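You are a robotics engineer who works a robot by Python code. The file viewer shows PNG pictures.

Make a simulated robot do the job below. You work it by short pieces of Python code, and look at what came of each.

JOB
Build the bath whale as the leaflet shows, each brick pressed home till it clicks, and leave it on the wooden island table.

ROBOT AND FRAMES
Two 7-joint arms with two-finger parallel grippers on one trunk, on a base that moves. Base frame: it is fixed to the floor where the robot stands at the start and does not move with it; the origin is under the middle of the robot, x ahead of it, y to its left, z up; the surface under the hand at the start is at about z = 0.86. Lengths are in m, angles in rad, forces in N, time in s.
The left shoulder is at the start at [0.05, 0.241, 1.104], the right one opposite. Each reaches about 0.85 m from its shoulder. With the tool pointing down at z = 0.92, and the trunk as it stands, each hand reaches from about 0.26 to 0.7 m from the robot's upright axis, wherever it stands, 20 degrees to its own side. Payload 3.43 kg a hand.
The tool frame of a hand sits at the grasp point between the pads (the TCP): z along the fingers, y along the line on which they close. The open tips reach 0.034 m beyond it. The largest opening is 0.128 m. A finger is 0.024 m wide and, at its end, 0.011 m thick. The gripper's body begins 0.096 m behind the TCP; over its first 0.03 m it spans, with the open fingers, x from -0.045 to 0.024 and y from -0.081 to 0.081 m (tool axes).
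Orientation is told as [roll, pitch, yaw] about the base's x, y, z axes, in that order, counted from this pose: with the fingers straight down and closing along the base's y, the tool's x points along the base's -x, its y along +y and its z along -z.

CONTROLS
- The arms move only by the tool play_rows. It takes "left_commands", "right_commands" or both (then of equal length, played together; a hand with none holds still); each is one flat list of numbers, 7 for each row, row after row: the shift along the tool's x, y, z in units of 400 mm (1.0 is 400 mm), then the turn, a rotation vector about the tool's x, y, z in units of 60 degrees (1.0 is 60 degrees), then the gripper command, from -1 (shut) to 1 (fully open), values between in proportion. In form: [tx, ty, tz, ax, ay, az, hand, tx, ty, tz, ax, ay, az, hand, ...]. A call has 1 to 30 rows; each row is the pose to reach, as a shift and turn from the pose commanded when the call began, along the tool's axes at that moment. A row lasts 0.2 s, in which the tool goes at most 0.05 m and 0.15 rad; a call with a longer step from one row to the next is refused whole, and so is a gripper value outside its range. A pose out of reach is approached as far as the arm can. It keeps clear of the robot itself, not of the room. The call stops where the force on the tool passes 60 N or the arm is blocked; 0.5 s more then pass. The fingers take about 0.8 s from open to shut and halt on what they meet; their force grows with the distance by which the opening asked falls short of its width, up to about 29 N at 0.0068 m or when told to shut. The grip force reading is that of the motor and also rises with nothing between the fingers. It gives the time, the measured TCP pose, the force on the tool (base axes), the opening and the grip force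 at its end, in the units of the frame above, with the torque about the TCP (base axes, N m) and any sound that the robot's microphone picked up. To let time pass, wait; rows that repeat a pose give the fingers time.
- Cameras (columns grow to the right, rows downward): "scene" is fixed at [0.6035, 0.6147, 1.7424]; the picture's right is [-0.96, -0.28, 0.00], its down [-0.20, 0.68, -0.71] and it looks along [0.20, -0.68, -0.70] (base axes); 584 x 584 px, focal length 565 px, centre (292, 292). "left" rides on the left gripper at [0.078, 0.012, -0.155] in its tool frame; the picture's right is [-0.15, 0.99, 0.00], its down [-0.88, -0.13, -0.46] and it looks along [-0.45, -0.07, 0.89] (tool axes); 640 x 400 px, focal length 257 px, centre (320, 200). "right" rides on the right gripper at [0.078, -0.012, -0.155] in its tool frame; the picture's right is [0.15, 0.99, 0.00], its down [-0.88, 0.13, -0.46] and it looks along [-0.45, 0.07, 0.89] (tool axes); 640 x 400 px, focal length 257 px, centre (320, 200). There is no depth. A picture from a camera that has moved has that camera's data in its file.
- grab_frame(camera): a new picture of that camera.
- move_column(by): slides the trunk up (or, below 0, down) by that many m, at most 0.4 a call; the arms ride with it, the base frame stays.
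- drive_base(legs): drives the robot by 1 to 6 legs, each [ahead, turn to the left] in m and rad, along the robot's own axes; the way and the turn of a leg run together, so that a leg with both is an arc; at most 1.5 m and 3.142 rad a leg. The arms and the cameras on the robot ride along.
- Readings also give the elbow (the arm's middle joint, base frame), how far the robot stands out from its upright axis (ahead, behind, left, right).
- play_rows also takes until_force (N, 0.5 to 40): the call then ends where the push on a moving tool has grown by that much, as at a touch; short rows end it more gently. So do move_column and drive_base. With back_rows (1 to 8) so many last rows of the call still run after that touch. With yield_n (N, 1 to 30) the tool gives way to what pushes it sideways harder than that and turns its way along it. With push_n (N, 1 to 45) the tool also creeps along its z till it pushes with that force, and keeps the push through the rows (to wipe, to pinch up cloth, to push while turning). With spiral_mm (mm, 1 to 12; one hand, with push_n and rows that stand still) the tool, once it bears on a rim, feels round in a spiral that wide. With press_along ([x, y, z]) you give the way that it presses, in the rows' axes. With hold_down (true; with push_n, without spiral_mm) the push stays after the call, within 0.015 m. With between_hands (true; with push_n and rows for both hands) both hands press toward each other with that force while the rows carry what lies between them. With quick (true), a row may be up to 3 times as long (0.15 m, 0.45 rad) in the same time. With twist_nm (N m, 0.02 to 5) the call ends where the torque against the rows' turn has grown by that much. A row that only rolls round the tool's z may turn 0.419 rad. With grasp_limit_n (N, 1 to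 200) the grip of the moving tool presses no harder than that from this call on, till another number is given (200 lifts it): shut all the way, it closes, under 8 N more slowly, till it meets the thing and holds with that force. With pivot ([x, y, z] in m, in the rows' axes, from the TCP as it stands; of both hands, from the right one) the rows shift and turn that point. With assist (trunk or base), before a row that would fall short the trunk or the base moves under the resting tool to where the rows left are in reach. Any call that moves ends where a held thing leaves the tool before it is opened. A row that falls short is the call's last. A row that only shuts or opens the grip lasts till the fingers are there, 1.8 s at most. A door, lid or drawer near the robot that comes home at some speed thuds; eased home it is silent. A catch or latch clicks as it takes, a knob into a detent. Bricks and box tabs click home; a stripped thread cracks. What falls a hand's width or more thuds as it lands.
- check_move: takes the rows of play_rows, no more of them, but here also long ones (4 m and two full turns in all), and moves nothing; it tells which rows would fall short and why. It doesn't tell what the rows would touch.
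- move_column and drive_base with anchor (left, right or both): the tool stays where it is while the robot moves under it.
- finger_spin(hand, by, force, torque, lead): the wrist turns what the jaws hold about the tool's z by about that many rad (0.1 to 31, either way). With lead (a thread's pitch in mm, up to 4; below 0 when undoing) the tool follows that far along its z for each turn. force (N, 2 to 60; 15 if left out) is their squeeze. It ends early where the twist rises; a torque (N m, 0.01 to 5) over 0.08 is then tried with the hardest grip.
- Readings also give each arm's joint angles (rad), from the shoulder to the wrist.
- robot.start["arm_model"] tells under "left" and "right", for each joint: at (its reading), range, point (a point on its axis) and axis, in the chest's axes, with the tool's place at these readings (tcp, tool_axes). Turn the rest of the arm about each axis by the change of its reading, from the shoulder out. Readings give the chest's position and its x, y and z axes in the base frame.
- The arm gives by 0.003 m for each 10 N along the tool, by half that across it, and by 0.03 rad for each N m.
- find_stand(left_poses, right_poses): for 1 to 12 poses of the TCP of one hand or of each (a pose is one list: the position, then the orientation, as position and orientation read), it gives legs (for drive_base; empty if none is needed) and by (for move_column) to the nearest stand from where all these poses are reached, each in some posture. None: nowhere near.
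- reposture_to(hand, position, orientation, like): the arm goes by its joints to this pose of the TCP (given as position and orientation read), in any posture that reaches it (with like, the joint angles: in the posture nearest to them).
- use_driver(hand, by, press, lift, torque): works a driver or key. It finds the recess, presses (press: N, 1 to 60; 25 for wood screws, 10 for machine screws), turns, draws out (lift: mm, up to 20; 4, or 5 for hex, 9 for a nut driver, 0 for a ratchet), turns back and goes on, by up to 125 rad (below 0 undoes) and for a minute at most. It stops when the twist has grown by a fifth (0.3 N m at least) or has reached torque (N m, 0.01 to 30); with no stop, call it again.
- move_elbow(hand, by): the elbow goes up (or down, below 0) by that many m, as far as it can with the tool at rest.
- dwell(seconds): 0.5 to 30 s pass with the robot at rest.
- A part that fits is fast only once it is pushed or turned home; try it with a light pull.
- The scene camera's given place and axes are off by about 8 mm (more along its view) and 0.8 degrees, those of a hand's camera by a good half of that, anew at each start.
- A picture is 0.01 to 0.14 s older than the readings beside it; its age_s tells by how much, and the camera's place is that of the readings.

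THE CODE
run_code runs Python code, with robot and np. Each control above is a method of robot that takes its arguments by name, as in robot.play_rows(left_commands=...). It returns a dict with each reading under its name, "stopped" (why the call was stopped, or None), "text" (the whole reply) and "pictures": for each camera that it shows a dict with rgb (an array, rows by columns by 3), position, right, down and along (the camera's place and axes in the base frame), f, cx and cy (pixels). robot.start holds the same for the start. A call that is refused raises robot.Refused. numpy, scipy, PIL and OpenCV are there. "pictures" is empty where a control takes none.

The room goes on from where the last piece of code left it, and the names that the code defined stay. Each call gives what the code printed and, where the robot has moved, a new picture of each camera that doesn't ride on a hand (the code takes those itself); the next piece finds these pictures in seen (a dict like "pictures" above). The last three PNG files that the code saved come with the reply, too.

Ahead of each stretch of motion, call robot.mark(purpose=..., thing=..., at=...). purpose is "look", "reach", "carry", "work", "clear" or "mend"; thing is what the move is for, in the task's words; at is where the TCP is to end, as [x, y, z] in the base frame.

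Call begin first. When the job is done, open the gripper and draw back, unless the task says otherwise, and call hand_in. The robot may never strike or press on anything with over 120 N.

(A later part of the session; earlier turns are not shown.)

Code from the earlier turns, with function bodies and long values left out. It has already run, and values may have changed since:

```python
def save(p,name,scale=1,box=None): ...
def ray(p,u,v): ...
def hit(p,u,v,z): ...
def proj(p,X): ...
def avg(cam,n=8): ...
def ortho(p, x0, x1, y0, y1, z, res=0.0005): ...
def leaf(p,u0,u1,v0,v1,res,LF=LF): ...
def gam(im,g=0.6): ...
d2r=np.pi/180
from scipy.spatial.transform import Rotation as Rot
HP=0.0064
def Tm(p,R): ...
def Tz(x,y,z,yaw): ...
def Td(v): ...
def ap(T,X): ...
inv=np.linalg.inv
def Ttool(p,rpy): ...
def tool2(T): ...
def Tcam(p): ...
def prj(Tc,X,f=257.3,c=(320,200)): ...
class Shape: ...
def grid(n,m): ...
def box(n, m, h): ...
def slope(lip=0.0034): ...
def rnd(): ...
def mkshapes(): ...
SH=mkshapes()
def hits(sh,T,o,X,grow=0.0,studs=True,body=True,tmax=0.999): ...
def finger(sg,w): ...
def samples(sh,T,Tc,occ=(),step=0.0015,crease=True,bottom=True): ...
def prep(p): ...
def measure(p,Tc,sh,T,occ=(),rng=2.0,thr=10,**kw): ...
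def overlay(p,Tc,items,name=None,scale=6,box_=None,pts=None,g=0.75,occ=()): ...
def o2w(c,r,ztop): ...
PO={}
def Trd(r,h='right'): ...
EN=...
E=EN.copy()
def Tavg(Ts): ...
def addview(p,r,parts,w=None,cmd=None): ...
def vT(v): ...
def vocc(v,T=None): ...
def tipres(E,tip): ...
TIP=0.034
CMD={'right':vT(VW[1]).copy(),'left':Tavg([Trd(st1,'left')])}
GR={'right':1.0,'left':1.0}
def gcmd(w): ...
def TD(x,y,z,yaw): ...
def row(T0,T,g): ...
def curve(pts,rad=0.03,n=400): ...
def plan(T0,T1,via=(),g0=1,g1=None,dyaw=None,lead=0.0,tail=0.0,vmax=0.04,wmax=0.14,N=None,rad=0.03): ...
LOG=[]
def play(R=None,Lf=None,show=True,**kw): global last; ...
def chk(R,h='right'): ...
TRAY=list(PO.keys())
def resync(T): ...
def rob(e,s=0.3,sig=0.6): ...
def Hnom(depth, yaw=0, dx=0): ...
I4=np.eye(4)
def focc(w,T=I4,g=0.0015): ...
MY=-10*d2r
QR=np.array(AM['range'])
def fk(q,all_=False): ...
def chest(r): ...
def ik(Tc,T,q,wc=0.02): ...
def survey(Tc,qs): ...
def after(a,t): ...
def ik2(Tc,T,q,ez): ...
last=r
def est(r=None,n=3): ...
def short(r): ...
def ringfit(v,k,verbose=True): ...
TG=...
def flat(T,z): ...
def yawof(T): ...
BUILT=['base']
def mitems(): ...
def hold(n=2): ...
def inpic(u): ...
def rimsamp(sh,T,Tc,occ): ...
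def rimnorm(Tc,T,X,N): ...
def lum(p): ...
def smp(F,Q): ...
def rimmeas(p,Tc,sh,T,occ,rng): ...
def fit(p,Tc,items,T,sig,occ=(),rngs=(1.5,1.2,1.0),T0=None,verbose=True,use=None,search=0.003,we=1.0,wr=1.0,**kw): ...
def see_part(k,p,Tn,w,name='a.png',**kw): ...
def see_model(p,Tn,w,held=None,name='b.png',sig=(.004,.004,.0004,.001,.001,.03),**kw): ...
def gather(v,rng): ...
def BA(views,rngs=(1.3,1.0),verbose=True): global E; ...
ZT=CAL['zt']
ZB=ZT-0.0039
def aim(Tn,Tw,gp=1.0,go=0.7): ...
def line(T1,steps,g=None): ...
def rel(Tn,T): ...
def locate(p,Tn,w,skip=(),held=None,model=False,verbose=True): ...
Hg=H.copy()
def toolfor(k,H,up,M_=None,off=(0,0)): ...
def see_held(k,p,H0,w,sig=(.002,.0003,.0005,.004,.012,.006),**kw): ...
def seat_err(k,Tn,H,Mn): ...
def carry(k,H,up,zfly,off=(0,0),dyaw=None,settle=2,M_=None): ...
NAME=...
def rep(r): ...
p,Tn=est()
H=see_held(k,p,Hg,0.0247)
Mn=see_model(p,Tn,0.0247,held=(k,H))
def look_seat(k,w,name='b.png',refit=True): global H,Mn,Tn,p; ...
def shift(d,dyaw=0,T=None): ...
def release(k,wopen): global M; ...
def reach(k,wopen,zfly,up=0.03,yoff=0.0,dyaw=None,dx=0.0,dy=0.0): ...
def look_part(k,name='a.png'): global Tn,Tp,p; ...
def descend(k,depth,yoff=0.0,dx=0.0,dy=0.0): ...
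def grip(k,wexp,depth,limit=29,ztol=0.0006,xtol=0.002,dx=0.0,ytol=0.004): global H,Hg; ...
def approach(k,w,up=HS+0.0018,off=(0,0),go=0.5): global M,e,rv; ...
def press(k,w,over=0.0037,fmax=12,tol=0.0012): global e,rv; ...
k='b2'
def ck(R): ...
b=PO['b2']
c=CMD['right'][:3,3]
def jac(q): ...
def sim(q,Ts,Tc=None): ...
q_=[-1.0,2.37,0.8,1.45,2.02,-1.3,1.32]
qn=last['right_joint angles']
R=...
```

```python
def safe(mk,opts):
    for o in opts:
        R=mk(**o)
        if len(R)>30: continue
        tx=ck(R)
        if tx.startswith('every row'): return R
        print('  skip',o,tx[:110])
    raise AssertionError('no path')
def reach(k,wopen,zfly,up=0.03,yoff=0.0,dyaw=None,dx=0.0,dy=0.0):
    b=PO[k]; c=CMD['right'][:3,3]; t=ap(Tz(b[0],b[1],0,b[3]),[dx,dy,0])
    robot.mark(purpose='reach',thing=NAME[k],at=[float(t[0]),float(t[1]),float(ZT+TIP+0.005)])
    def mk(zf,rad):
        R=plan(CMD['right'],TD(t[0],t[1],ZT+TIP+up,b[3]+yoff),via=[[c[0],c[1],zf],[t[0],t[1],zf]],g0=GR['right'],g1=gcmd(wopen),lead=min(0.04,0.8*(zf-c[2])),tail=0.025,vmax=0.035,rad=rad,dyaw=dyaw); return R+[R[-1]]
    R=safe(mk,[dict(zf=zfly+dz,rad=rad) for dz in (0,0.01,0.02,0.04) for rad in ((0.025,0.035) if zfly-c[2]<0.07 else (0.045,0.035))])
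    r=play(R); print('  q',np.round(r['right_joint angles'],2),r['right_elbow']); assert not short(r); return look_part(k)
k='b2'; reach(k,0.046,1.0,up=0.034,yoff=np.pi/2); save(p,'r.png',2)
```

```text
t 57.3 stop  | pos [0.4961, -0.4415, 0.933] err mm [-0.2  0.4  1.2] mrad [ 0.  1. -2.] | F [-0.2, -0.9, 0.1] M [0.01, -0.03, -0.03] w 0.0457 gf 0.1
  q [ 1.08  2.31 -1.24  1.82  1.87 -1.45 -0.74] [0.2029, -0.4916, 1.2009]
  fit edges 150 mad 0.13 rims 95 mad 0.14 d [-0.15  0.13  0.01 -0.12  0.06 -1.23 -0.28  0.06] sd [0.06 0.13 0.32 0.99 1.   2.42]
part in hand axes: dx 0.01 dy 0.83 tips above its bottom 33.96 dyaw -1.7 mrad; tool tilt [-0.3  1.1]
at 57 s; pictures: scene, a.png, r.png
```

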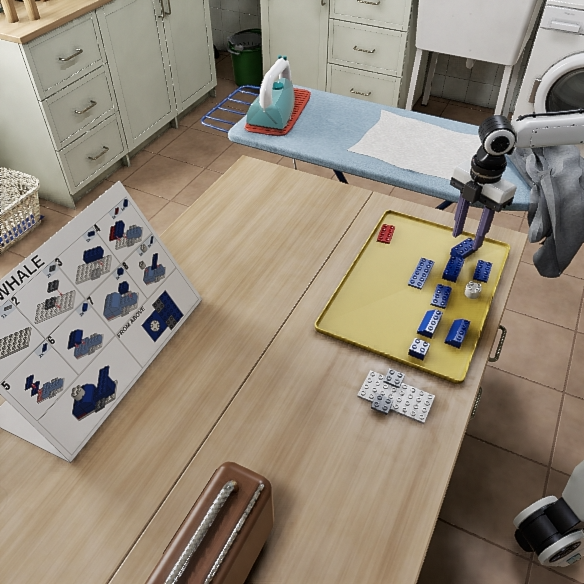

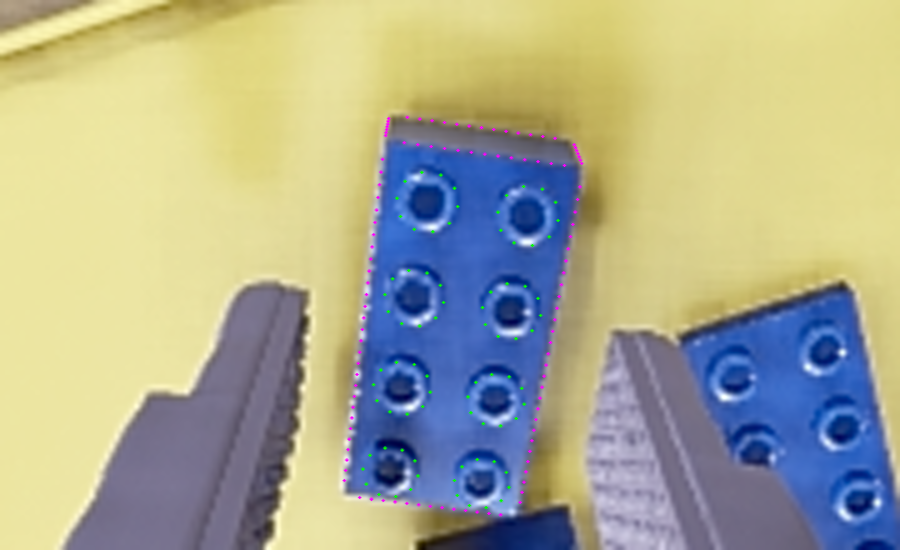

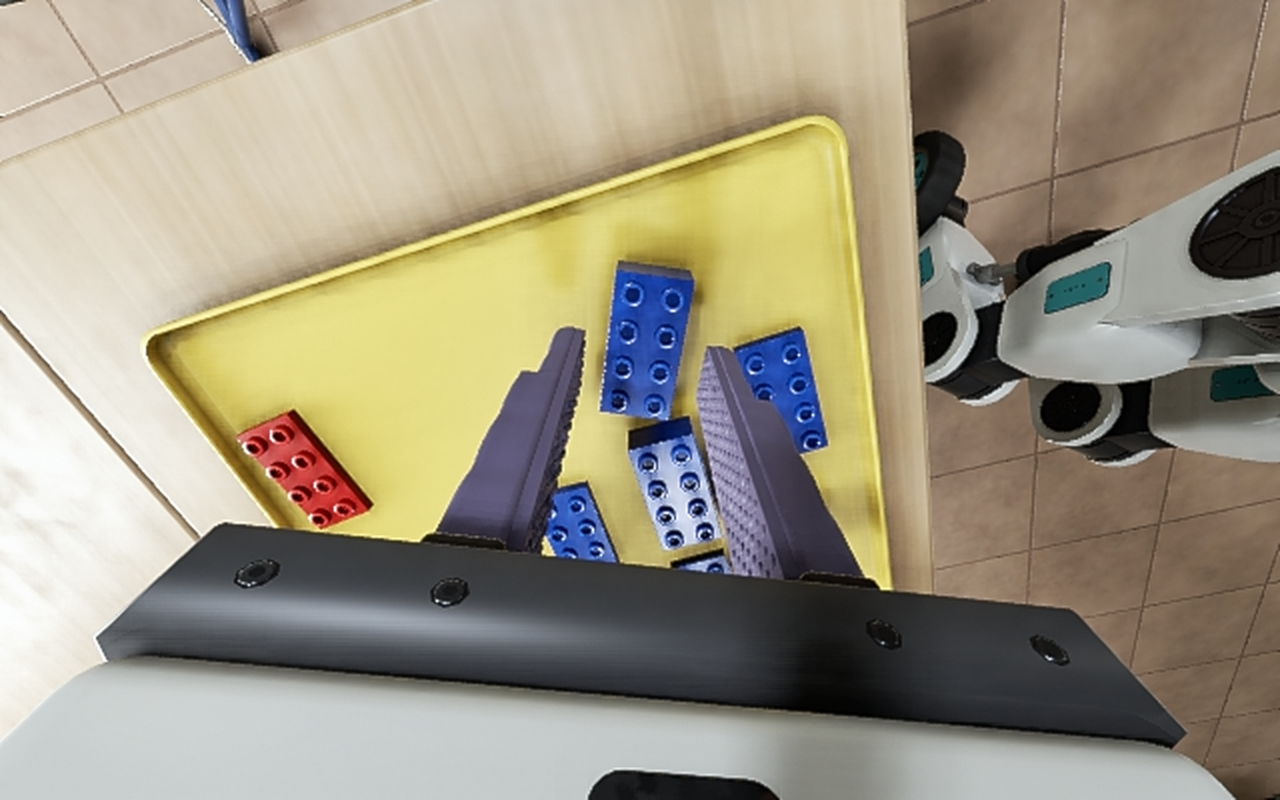

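```python
def carry(k,H,up,zfly,off=(0,0),dyaw=None,settle=2,M_=None):
    T1=toolfor(k,H,up,M_,off); c=CMD['right'][:3,3]; t=T1[:3,3]
    robot.mark(purpose='carry',thing=NAME[k],at=[float(x) for x in toolfor(k,H,0,M_)[:3,3]])
    def mk(zf,rad):
        R=plan(CMD['right'],T1,via=[[c[0],c[1],zf],[t[0],t[1],zf]],g0=-1,lead=0.04,tail=0.025,dyaw=dyaw,vmax=0.035,rad=rad); return R+[R[-1]]*settle
    R=safe(mk,[dict(zf=zfly+dz,rad=rad) for dz in (0,0.01,0.02,0.04) for rad in (0.025,0.035)])
    r=play(R); print('  q',np.round(r['right_joint angles'],2),r['right_elbow']); assert not short(r); return r
descend(k,0.0122,yoff=np.pi/2)
grip(k,0.031,0.0122,limit=200)
def see_held(k,p,H0,w,**kw):
    # free: slide along the tool's x and z, and turn about the closing line
    ax=np.abs(H0[:3,:3].T@[0,1,0])>0.7
    sig=np.r_[np.where(ax[:2],.0003,.002),.0008,np.where(ax[:2],.012,.004),.006]
    T,m=fit(p,E,[(SH[k],I4)],H0,sig,focc(w,I4,0.0003),search=0.002,**kw); return T
r=carry(k,H,0.016,0.97)
e,rv=look_seat(k,0.031)
```

```text
t 58.9 stop  | pos [0.4971, -0.4419, 0.9109] err mm [ 1.1 -0.4  0.9] mrad [-0.  1. -0.] | F [0.5, 0.6, 0.0] M [0.03, -0.01, 0.01] w 0.0457 gf 0.0
  fit edges 146 mad 0.19 rims 94 mad 0.19 d [-0.11  0.09 -0.03 -0.1   0.01 -1.19 -0.3   0.09] sd [0.06 0.12 0.3  0.98 0.99 2.32]
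part in hand axes: dx -0.48 dy 0.64 tips above its bottom 12.10 dyaw -0.8 mrad; tool tilt [-0.7  0.8]
t 60.1 stop  | pos [0.4971, -0.4419, 0.9114] err mm [ 1.1 -0.4  1.4] mrad [-0.  1. -0.] | F [0.3, 0.3, 1.3] M [0.0, -0.01, 0.0] w 0.0306 gf 29.1
  fit edges 96 mad 0.11 rims 96 mad 0.15 d [ 0.49  0.2   0.27 -0.02  0.05 -3.07 -0.21  0.05] sd [0.07 0.12 0.3  0.98 1.   2.63]
part in hand axes: dx -0.45 dy 0.03 tips above its bottom 12.27 dyaw -2.8 mrad; tool tilt [-0.7  0.8]
t 64.5 stop  | pos [0.6198, -0.0062, 0.93] err mm [1.5 0.5 1.4] mrad [ 4. -5.  1.] | F [0.6, 0.4, -0.8] M [0.0, -0.01, 0.03] w 0.0306 gf 29.2
  q [ 1.5   0.96 -1.26  1.46  1.5  -1.81  1.34] [0.4842, -0.2685, 1.0957]
  fit edges 101 mad 0.18 rims 96 mad 0.17 d [ 0.04 -0.49  0.78 -8.67 -0.05  1.85 -0.22  0.12] sd [0.09 0.22 0.43 5.14 3.63 2.48]
  fit edges 219 mad 0.11 rims 252 mad 0.11 d [ 0.6  -0.46  0.23 -0.1   0.08 -1.82 -0.02  0.1 ] sd [0.04 0.04 0.19 0.98 0.99 0.92]
  seat error (model axes) mm [ 0.4   0.72 17.63] mrad [4.3 3.2 4.4]
at 65 s; pictures: scene, a.png, b.png
```

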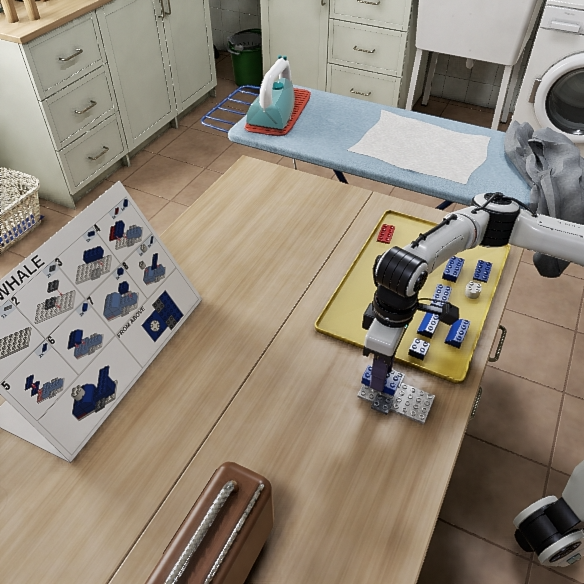

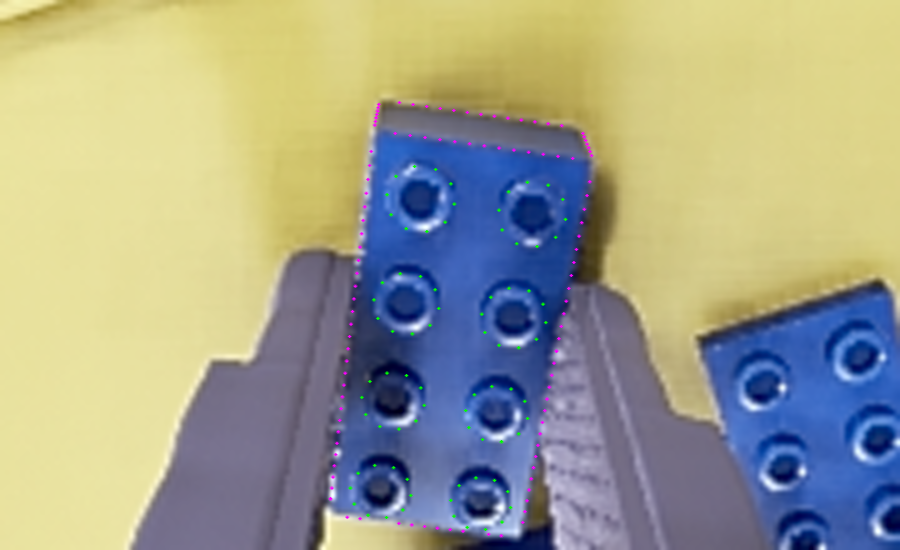

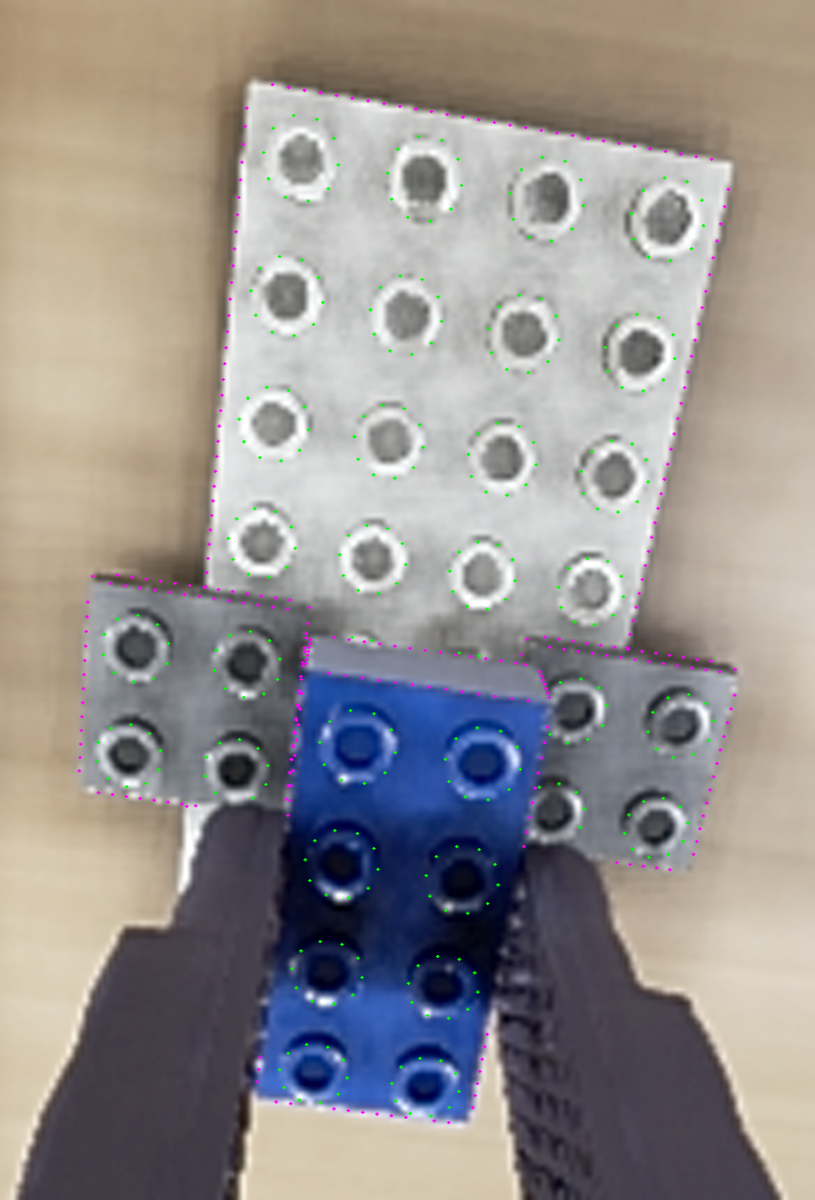

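```python
def see_held(k,p,H0,w,sz=0.00015,**kw):
    ax=np.abs(H0[:3,:3].T@[0,1,0])>0.7
    sig=np.r_[np.where(ax[:2],.0003,.002),sz,np.where(ax[:2],.006,.003),.006]
    T,m=fit(p,E,[(SH[k],I4)],H0,sig,focc(w,I4,0.0003),search=0.002,**kw); return T
def see_part(k,p,Tn,w,name='a.png',**kw):
    occ=focc(w,Tn,0.0006)+[(SH[j],Tz(*PO[j]),0.001) for j in TRAY if j!=k and np.linalg.norm(PO[j][:2]-PO[k][:2])<0.1]
    T,m=fit(p,Tn@E,[(SH[k],I4)],Tz(PO[k][0],PO[k][1],ZT,PO[k][3]),[.005,.005,.00015,.001,.001,.05],occ,**kw)
    if name:
        u=prj(Tn@E,T[:3,3]); overlay(p,Tn@E,[(SH[k],T)],name,scale=4,box_=(int(u[0]-110),max(0,int(u[1]-55)),int(u[0]+110),int(u[1]+50)))
    return T
Hg=Hg@Tz(0,0,-0.0002,0)
H=see_held(k,p,Hg,0.031); seat_err(k,Tn,H,Mn)
approach(k,0.031,up=HP+0.0018,go=0.8)
```

```text
fit edges 99 mad 0.20 rims 96 mad 0.18 d [-0.03 -0.06  0.08 -2.94 -0.09  0.92 -0.13  0.13] sd [0.08 0.11 0.14 4.01 2.85 2.5 ]
  seat error (model axes) mm [ 0.83  0.79 16.73] mrad [ 4.2 -2.5  3.4]
t 66.0 stop  | pos [0.6182, -0.006, 0.9221] err mm [0.1 1.3 1.6] mrad [3. 1. 3.] | F [0.3, 0.3, -0.5] M [0.01, -0.01, 0.04] w 0.0306 gf 29.1
  fit edges 97 mad 0.28 rims 96 mad 0.19 d [ 0.02 -0.05  0.09 -2.72 -0.2   2.79 -0.08  0.11] sd [0.08 0.12 0.14 4.09 2.86 2.52]
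  fit edges 214 mad 0.13 rims 264 mad 0.12 d [-1.28  1.5   0.56 -0.13  0.27  0.67 -0.03  0.11] sd [0.04 0.04 0.18 0.98 0.98 0.88]
  seat error (model axes) mm [ 0.42 -0.28  8.54] mrad [0.6 6.7 4.8]
at 66 s; pictures: scene, b.png
```

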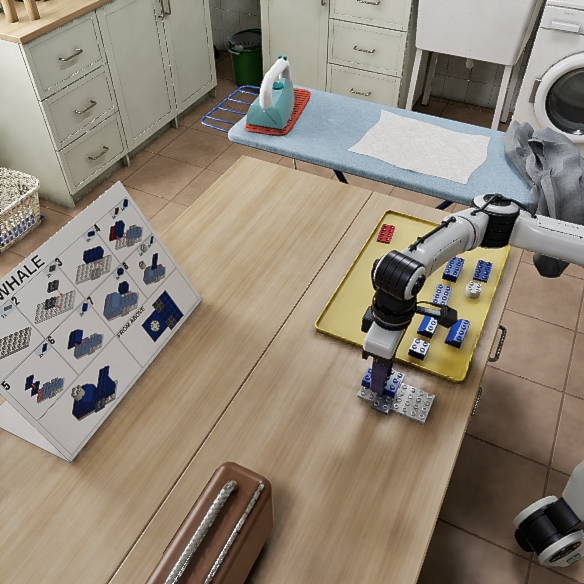

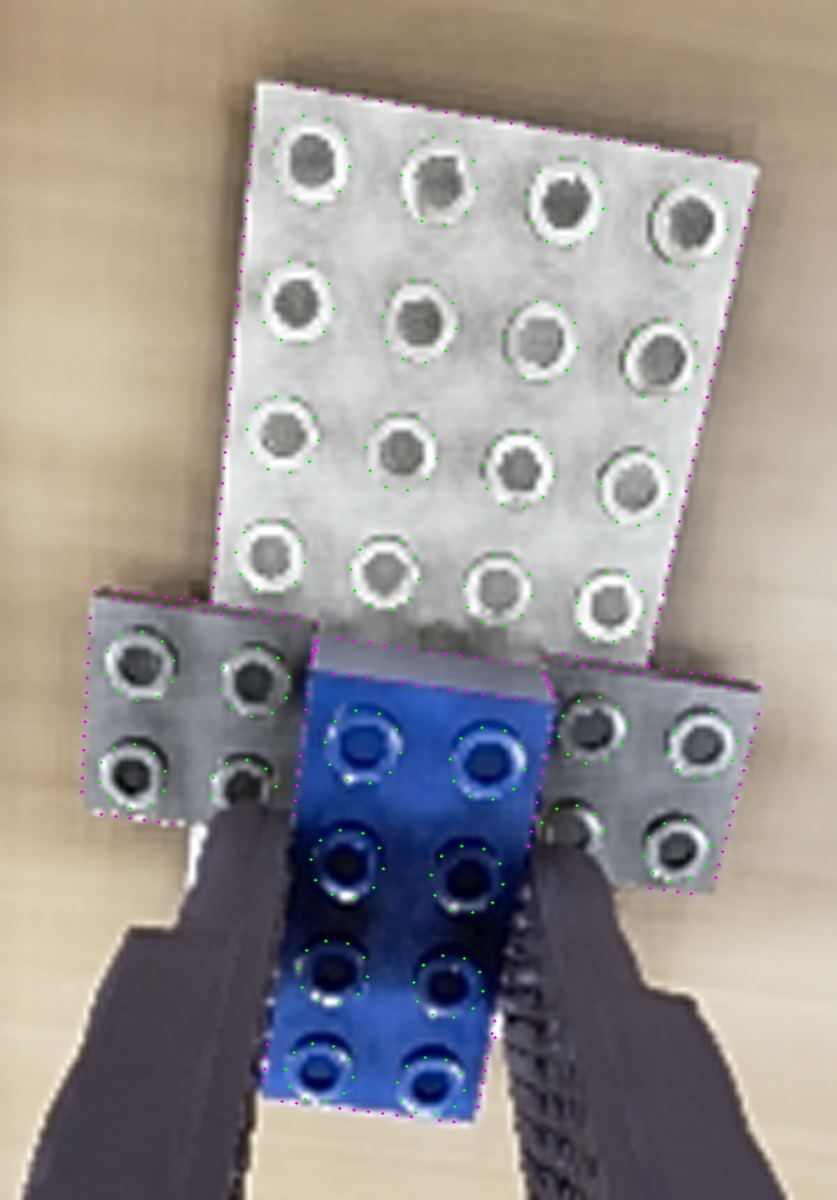

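```python
r=press(k,0.031,over=0.001,fmax=4)
```

```text
t 68.5 stop stopped in row 10 (right hand): the force on the tool changed by as much as was asked; the commanded pose now lies on the row's line, as far along as the tool g | pos [0.6183, -0.0055, 0.9163] err mm [0.6 1.4 5. ] mrad [ 3. -1.  0.] | F [0.0, -0.4, -0.2] M [-0.02, -0.02, -0.01] w 0.0306 gf 29.3
  fit edges 98 mad 0.24 rims 96 mad 0.20 d [ 0.06 -0.06  0.08 -2.8  -0.81  3.73 -0.07  0.12] sd [0.08 0.12 0.14 4.09 2.85 2.51]
  fit edges 211 mad 0.10 rims 262 mad 0.12 d [-0.95  1.82  0.52  0.01  0.1  -2.7  -0.    0.12] sd [0.04 0.04 0.17 0.98 0.98 0.87]
  seat error (model axes) mm [ 0.04 -0.07  3.17] mrad [-0.6  5.1  1.3]
at 68 s; pictures: scene, b.png
```

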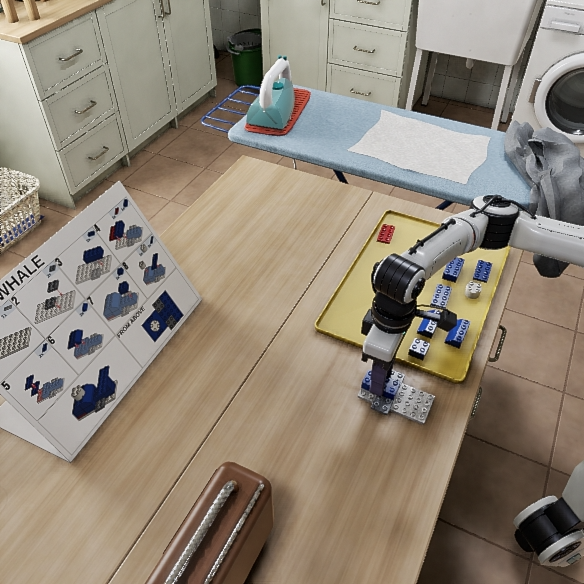

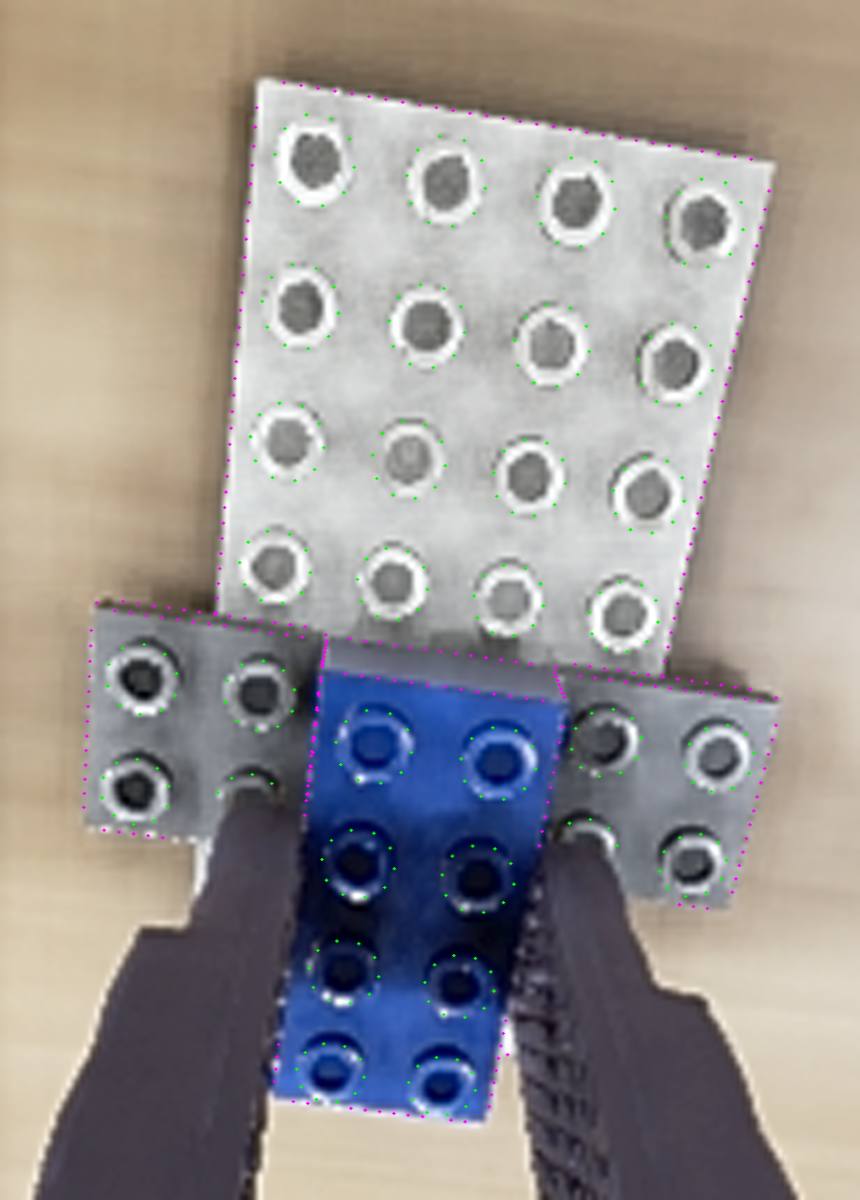

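```python
def push(k,w,fmax,travel):
    global e,rv
    r=play([(shift([0,0,-z]),-1) for z in np.arange(0.0012,travel+1e-6,0.0012)],until_force=fmax)
    if short(r): resync(Trd(r))
    e,rv=look_seat(k,w); return r
r=push(k,0.031,24,0.0145)
H2=see_held(k,p,Hg,0.031,sz=0.002)
```

```text
t 71.7 stop stopped in row 12 (right hand): the force on the tool changed by as much as was asked; the commanded pose now lies on the row's line, as far along as the tool g | pos [0.6185, -0.0065, 0.9159] err mm [ 0.2 -1.  14. ] mrad [11. -6.  1.] | F [1.0, 0.4, 3.4] M [0.03, -0.17, 0.0] w 0.0306 gf 29.5
  fit edges 96 mad 0.24 rims 96 mad 0.21 d [ 0.03 -0.09  0.09 -3.58 -0.29  2.55 -0.03  0.12] sd [0.08 0.12 0.14 4.08 2.86 2.53]
  fit edges 211 mad 0.10 rims 262 mad 0.11 d [-0.23  1.49  0.32 -0.01  0.12 -2.5  -0.04  0.11] sd [0.04 0.04 0.17 0.98 0.98 0.86]
  seat error (model axes) mm [ 0.02 -0.04  2.36] mrad [8.6 1.2 0.1]
  fit edges 98 mad 0.19 rims 96 mad 0.20 d [ 0.12 -0.6   1.34 -7.11 -0.23  2.98 -0.15  0.11] sd [0.09 0.23 0.48 4.39 2.85 2.49]
at 72 s; pictures: scene, b.png
```

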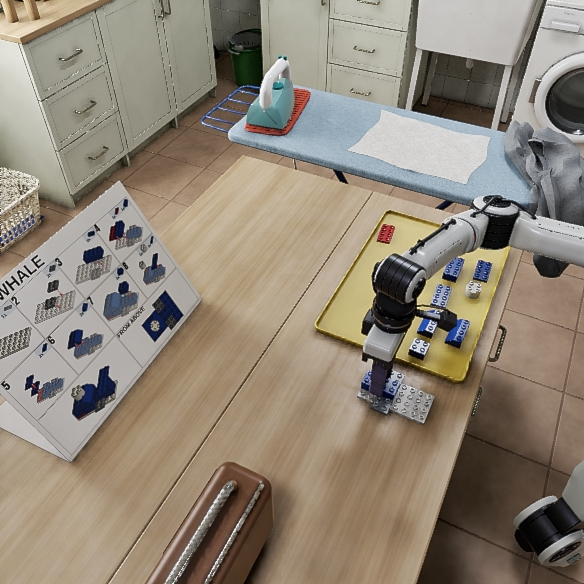

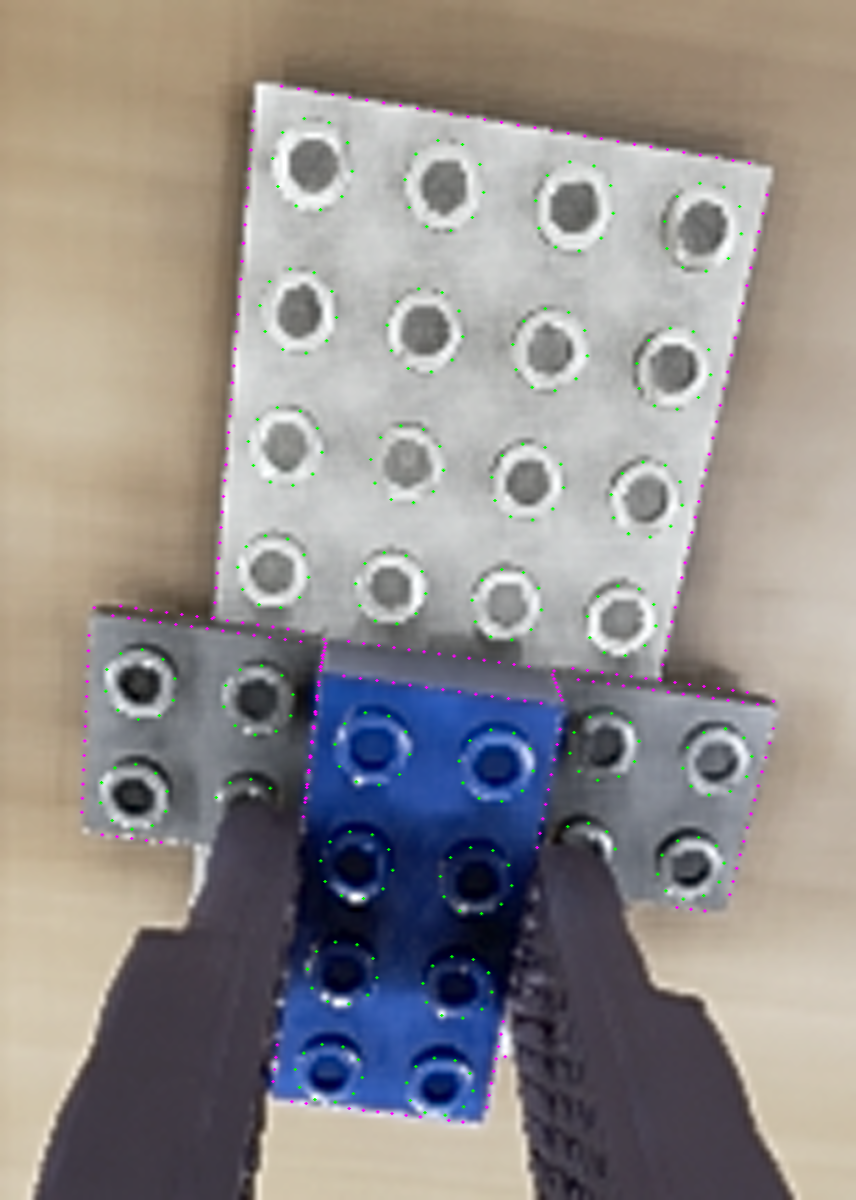

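```python
r=play(hold(8),push_n=36); print(r['text'])
e,rv=look_seat(k,0.031)
H2=see_held(k,p,Hg,0.031,sz=0.002)
```

```text
t 73.6 stop  | pos [0.6171, -0.005, 0.9121] err mm [-1.4  1.5 -3.8] mrad [  9. -16.  -2.] | F [2.4, -1.3, 36.4] M [-0.23, 0.04, 0.04] w 0.0306 gf 28.8
    {'heard': 'click'}
clock: 73.6
left_position: [0.0833, 0.4244, 1.1007]
left_orientation: [-0.007, -0.004, 0.833]
left_ft_force: [1.2, 0.3, -0.1]
left_mean force: [0.11, -0.1, -0.14]
left_torque: [0.0, -0.03, 0.0]
left_grip_width: 0.1282
left_gripper_force: 0.1
left_joint angles: [2.297, 1.058, -1.689, 1.854, -1.061, 1.951, -2.112]
left_elbow: [-0.1841, 0.4588, 1.2142]
right_position: [0.6171, -0.005, 0.9121]
right_orientation: [0.006, -0.012, -0.192]
right_ft_force: [2.4, -1.3, 36.4]
right_mean force: [2.15, -1.3, 27.35]
right_torque: [-0.23, 0.04, 0.04]
right_grip_width: 0.0306
right_gripper_force: 28.8
right_joint angles: [1.449, 0.97, -1.255, 1.471, 1.471, -1.768, 1.351]
right_elbow: [0.4819, -0.2686, 1.0831]
right joints allow a turn about the tool's z of: [1.571, -4.363]
trunk travel left (down, up): [-0.274, 0.127]
robot x, y, heading: [-0.012, -0.042, 0.684]
stands out: [0.575, 0.28, 0.568, 0.55]
chest position: [-0.0137, -0.0399, 1.1026]
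chest axes: [[0.7776, 0.6288, 0.003], [-0.6288, 0.7776, -0.0019], [-0.0036, -0.0004, 1.0]]
heard: click
  fit edges 102 mad 0.30 rims 93 mad 0.25 d [-0.11  0.44  0.11 -5.77 -1.14  2.69 -0.02  0.14] sd [0.08 0.11 0.14 4.09 2.85 2.63]
  fit edges 213 mad 0.10 rims 252 mad 0.17 d [-0.72  2.25  0.15 -0.04  0.13 -3.53 -0.08  0.12] sd [0.04 0.04 0.17 0.98 0.98 0.88]
  seat error (model axes) mm [ 0.69  0.17 -1.63] mrad [ 5.5 -7.1 -1. ]
  fit edges 100 mad 0.26 rims 92 mad 0.19 d [ 0.04 -0.21  1.78 -9.76 -1.12  4.39 -0.17  0.09] sd [0.09 0.22 0.48 4.28 2.86 2.57]
at 74 s; pictures: scene, b.png
```

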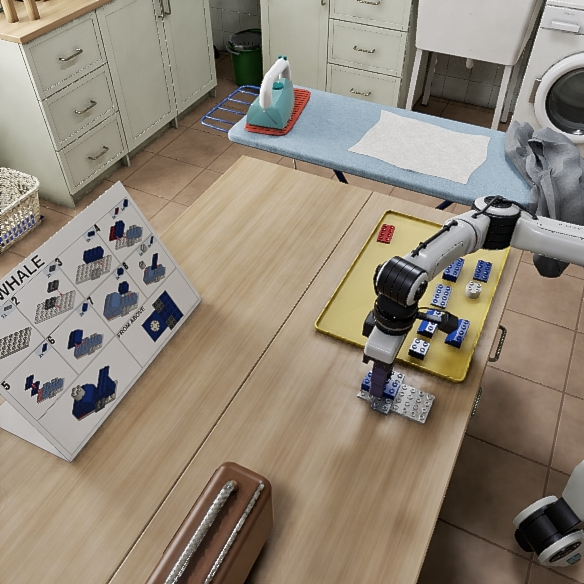

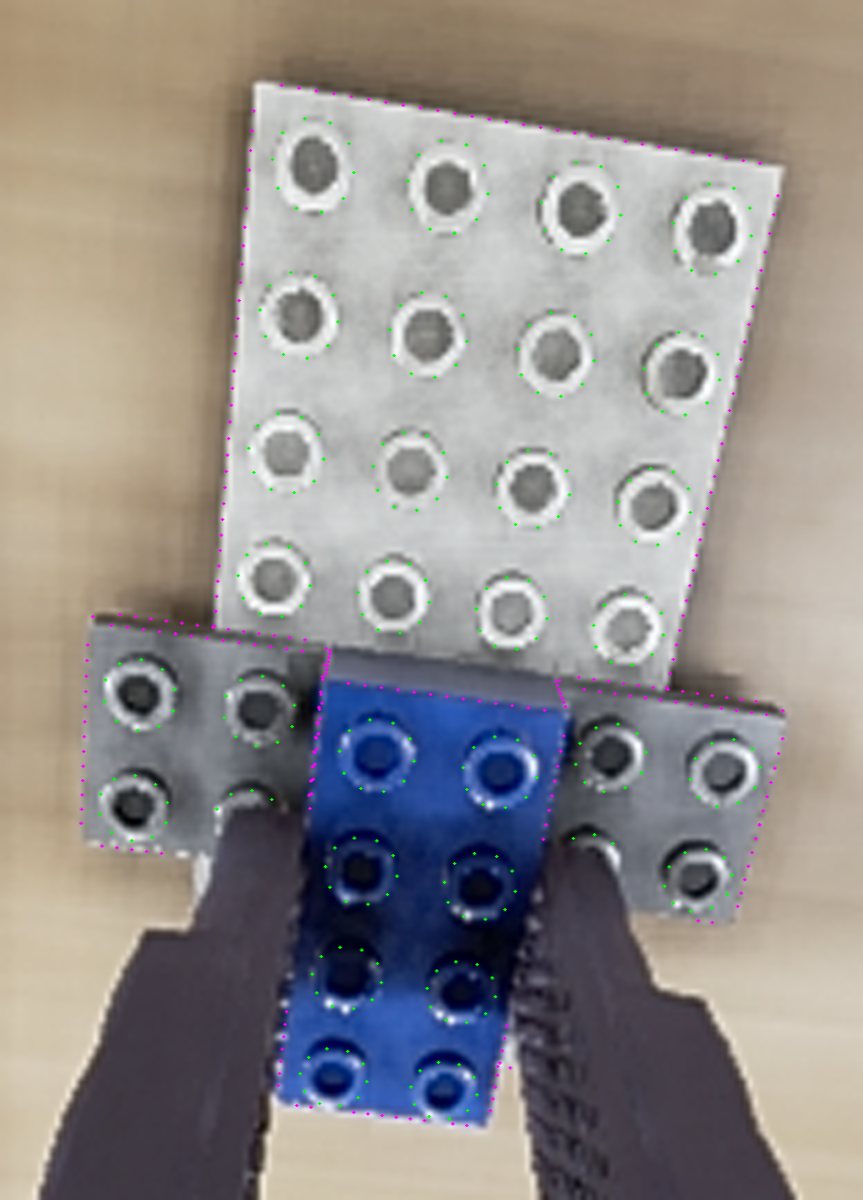

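```python
print(tool2(Tn),tool2(Tcam(p)@inv(EN)))
r=robot.dwell(seconds=0.5); last=r; rep(r); print(r['right_mean force'])
```

```text
(array([ 0.6181, -0.0053,  0.9112]), array([ 0.0058, -0.012 , -0.1916])) (array([ 0.6191, -0.0055,  0.9102]), array([ 0.0056, -0.0119, -0.1911]))
t 74.1 stop  | pos [0.6171, -0.005, 0.912] err mm [-1.4  1.5 -3.9] mrad [  9. -16.  -2.] | F [2.3, -1.7, 36.6] M [-0.25, 0.0, 0.04] w 0.0306 gf 28.6
[2.31, -1.77, 36.57]
at 74 s; pictures: scene
```

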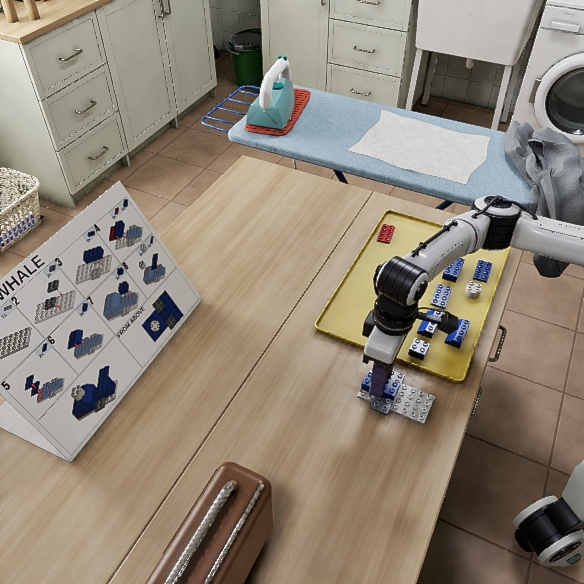

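```python
robot.mark(purpose='clear',thing=NAME[k],at=[0.618,-0.006,0.95])
r=play([(shift([0,0,z]),-1) for z in (0.006,0.011,0.013)])
```

```text
t 75.0 stop  | pos [0.6172, -0.005, 0.912] err mm [ -1.3   1.5 -16.9] mrad [  9. -15.  -3.] | F [0.9, 1.1, 10.8] M [0.07, -0.24, -0.04] w 0.0306 gf 29.1
at 75 s; pictures: scene
```

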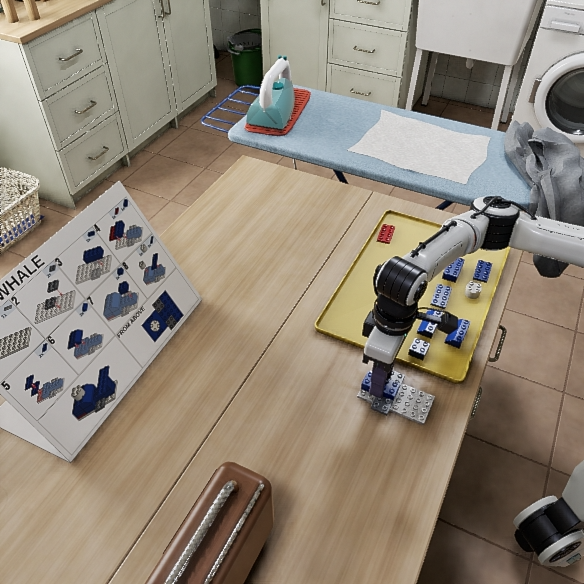

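```python
CMD['right'][2,3]=0.912-0.005; Tn[2,3]=0.912
release(k,0.044)
p,Tn=est(); print(tool2(Tn),tool2(CMD['right']))
Mn=see_model(p,Tn,0.044); M=flat(Mn,ZB)
def check_part(j,p,Tn,w,Mn,held=None):
    occ=focc(w,Tn)+[(SH[i],Mn@TG[i],0.0008) for i in BUILT if i!=j]
    print(j,end=''); T,m=fit(p,Tn@E,[(SH[j],I4)],Mn@TG[j],[.002,.002,.003,.002,.002,.02],occ,search=0.001); return T
check_part('b2',p,Tn,0.044,Mn);
```

```text
t 75.7 stop  | pos [0.618, -0.0065, 0.9119] err mm [-0.5  0.   0.2] mrad [ 3. -3. -1.] | F [0.0, 0.6, 5.3] M [-0.02, 0.02, 0.0] w 0.0444 gf 0.0
(array([ 0.6178, -0.0069,  0.9117]), array([ 0.0002,  0.0014, -0.1912])) (array([ 0.6185, -0.0065,  0.9117]), array([-0.0027,  0.0037, -0.1904]))
  fit edges 132 mad 0.35 rims 119 mad 0.39 d [ -2.03  -0.02   0.02  -0.16  -0.32 -18.24  -0.06  -0.08] sd [0.07 0.06 0.23 0.99 0.98 1.54]
b2  fit edges 88 mad 0.35 rims 40 mad 0.34 d [ 0.29 -0.91  2.42  0.32  0.02 -6.93 -0.22 -0.1 ] sd [0.11 0.23 0.7  1.95 1.99 3.94]
at 76 s; pictures: scene, b.png
```

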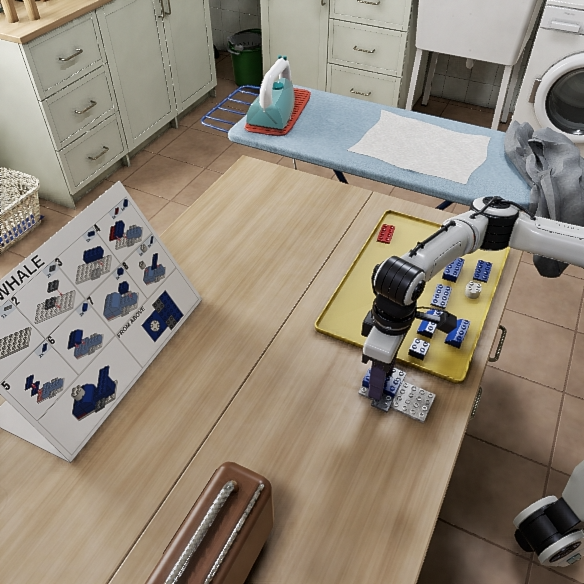

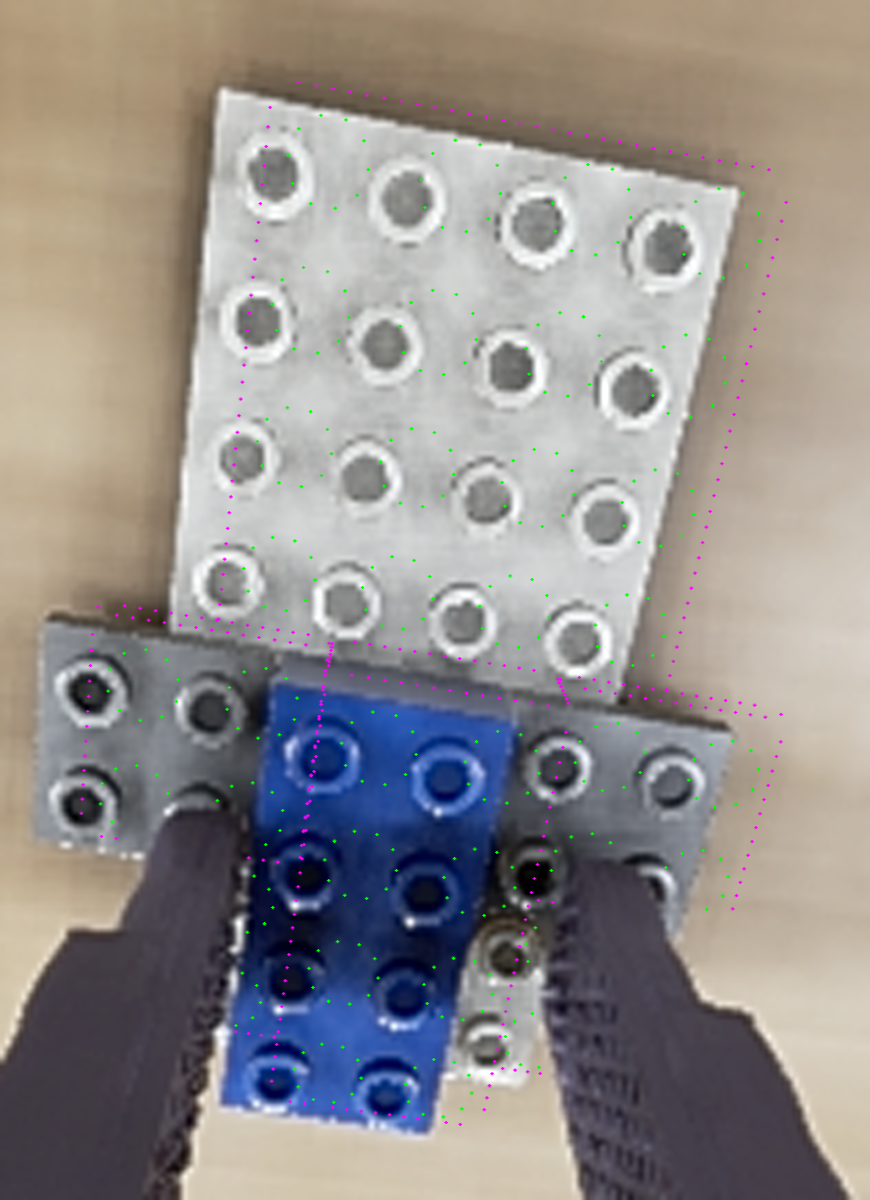

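```python
M=M@Tz(0.0025,-0.0065,0,0.0)
Mn=see_model(p,Tn,0.044,search=0.004); M=flat(Mn,ZB)
for j in ('b2','g1','g2'): check_part(j,p,Tn,0.044,Mn)
print(M[:3,3],yawof(M)/d2r)
```

```text
fit edges 310 mad 0.12 rims 372 mad 0.12 d [-0.05 -0.15  0.67 -0.    0.25 -8.97 -0.02  0.12] sd [0.04 0.03 0.13 0.95 0.93 0.69]
b2  fit edges 94 mad 0.22 rims 96 mad 0.14 d [ 0.02 -0.15  0.35 -0.65 -0.2   2.7  -0.17  0.15] sd [0.07 0.2  0.46 1.96 1.98 2.7 ]
g1  fit edges 44 mad 0.18 rims 24 mad 0.14 d [-0.12  0.04  0.45 -0.11 -0.06 11.59 -0.22  0.13] sd [0.39 0.38 1.48 1.99 1.99 8.77]
g2  fit edges 46 mad 0.12 rims 36 mad 0.10 d [-0.05 -0.06  0.13 -0.    0.02  2.9  -0.23  0.  ] sd [0.34 0.21 1.18 1.99 1.99 7.17]
[ 0.5857 -0.0056  0.8599] -12.48257894079025
at 76 s; pictures: b.png
```

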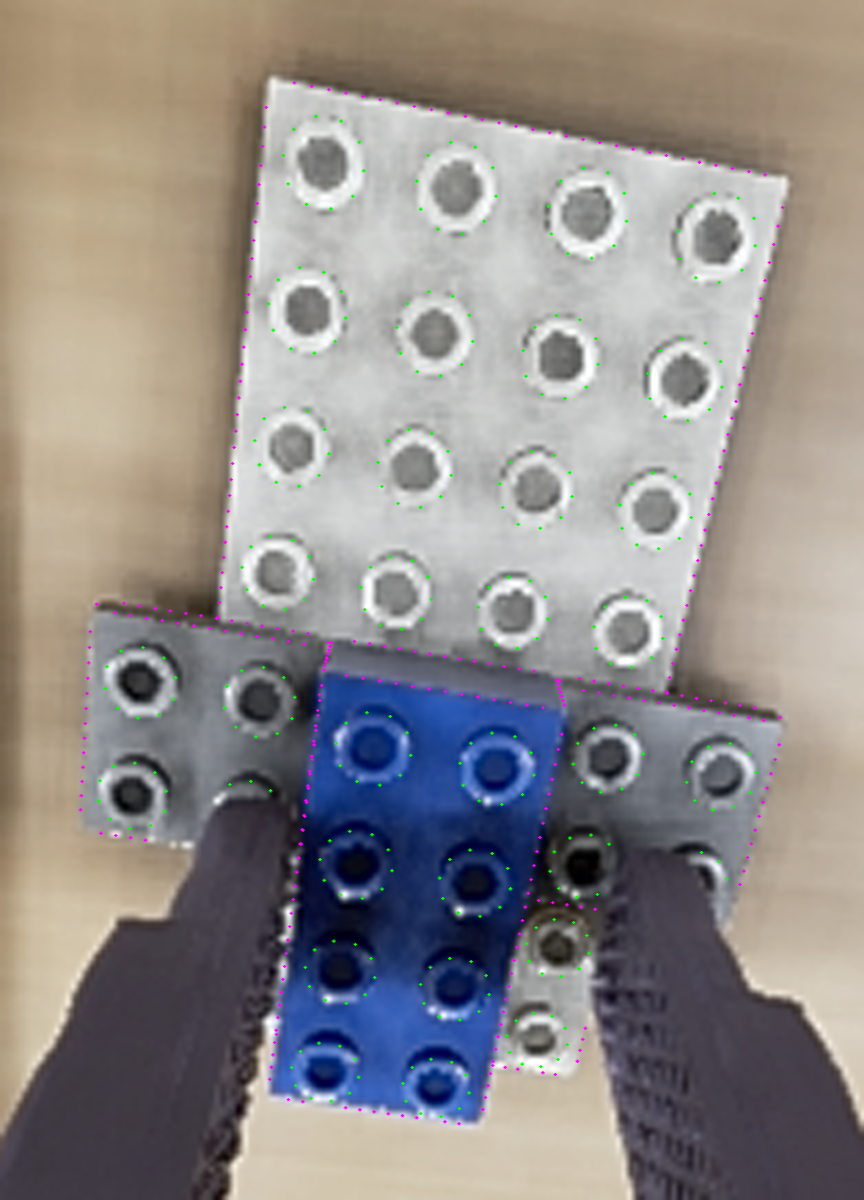

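```python
def aim(Tn,Tw,gp=0.6,go=0.5):
    pc,oc=tool2(CMD['right']); pn,on=tool2(Tn); e_=on-oc; e_[2]=(e_[2]+np.pi)%(2*np.pi)-np.pi
    CMD['right']=Ttool(pc+gp*(pn-pc),oc+e_*np.array([go,go,gp])); return Tw
def reach(k,wopen,zfly,up=0.03,yoff=0.0,dyaw=None,dx=0.0,dy=0.0,side=(0,0)):
    b=PO[k]; c=CMD['right'][:3,3]; t=ap(Tz(b[0],b[1],0,b[3]),[dx,dy,0])
    robot.mark(purpose='reach',thing=NAME[k],at=[float(t[0]),float(t[1]),float(ZT+TIP+0.005)])
    def mk(zf,rad):
        R=plan(CMD['right'],TD(t[0],t[1],ZT+TIP+up,b[3]+yoff),via=[[c[0]+side[0],c[1]+side[1],zf],[t[0],t[1],zf]],g0=GR['right'],g1=gcmd(wopen),lead=min(0.04,0.8*(zf-c[2])),tail=0.025,vmax=0.035,rad=rad,dyaw=dyaw); return R+[R[-1]]
    R=safe(mk,[dict(zf=zfly+dz,rad=rad) for dz in (0,0.01,0.02,0.04) for rad in ((0.025,0.035) if zfly-c[2]<0.07 else (0.04,0.03))])
    r=play(R); print('  q',np.round(r['right_joint angles'],2),r['right_elbow']); assert not short(r); return look_part(k)
CMD['right'][2,3]-=0.0015
k='red'; reach(k,0.068,0.97,up=0.028,side=(-0.001,-0.005)); save(p,'r.png',2)
```

```text
t 79.9 stop  | pos [0.6807, -0.4544, 0.923] err mm [-1.3 -0.6 -2.8] mrad [-3. -1.  2.] | F [-0.3, -0.3, 0.6] M [0.0, -0.02, -0.02] w 0.0675 gf 0.1
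  q [ 1.35  1.59 -1.13  0.91  1.44 -1.75  0.04] [0.3845, -0.4299, 1.1098]
  fit edges 155 mad 0.13 rims 96 mad 0.18 d [-0.23 -0.24 -0.01  0.03  0.15 -0.17 -0.33  0.08] sd [0.07 0.06 0.15 1.   0.99 2.57]
part in hand axes: dx 1.77 dy 0.03 tips above its bottom 25.02 dyaw -2.6 mrad; tool tilt [-2.2 -0.9]
at 80 s; pictures: scene, a.png, r.png
```

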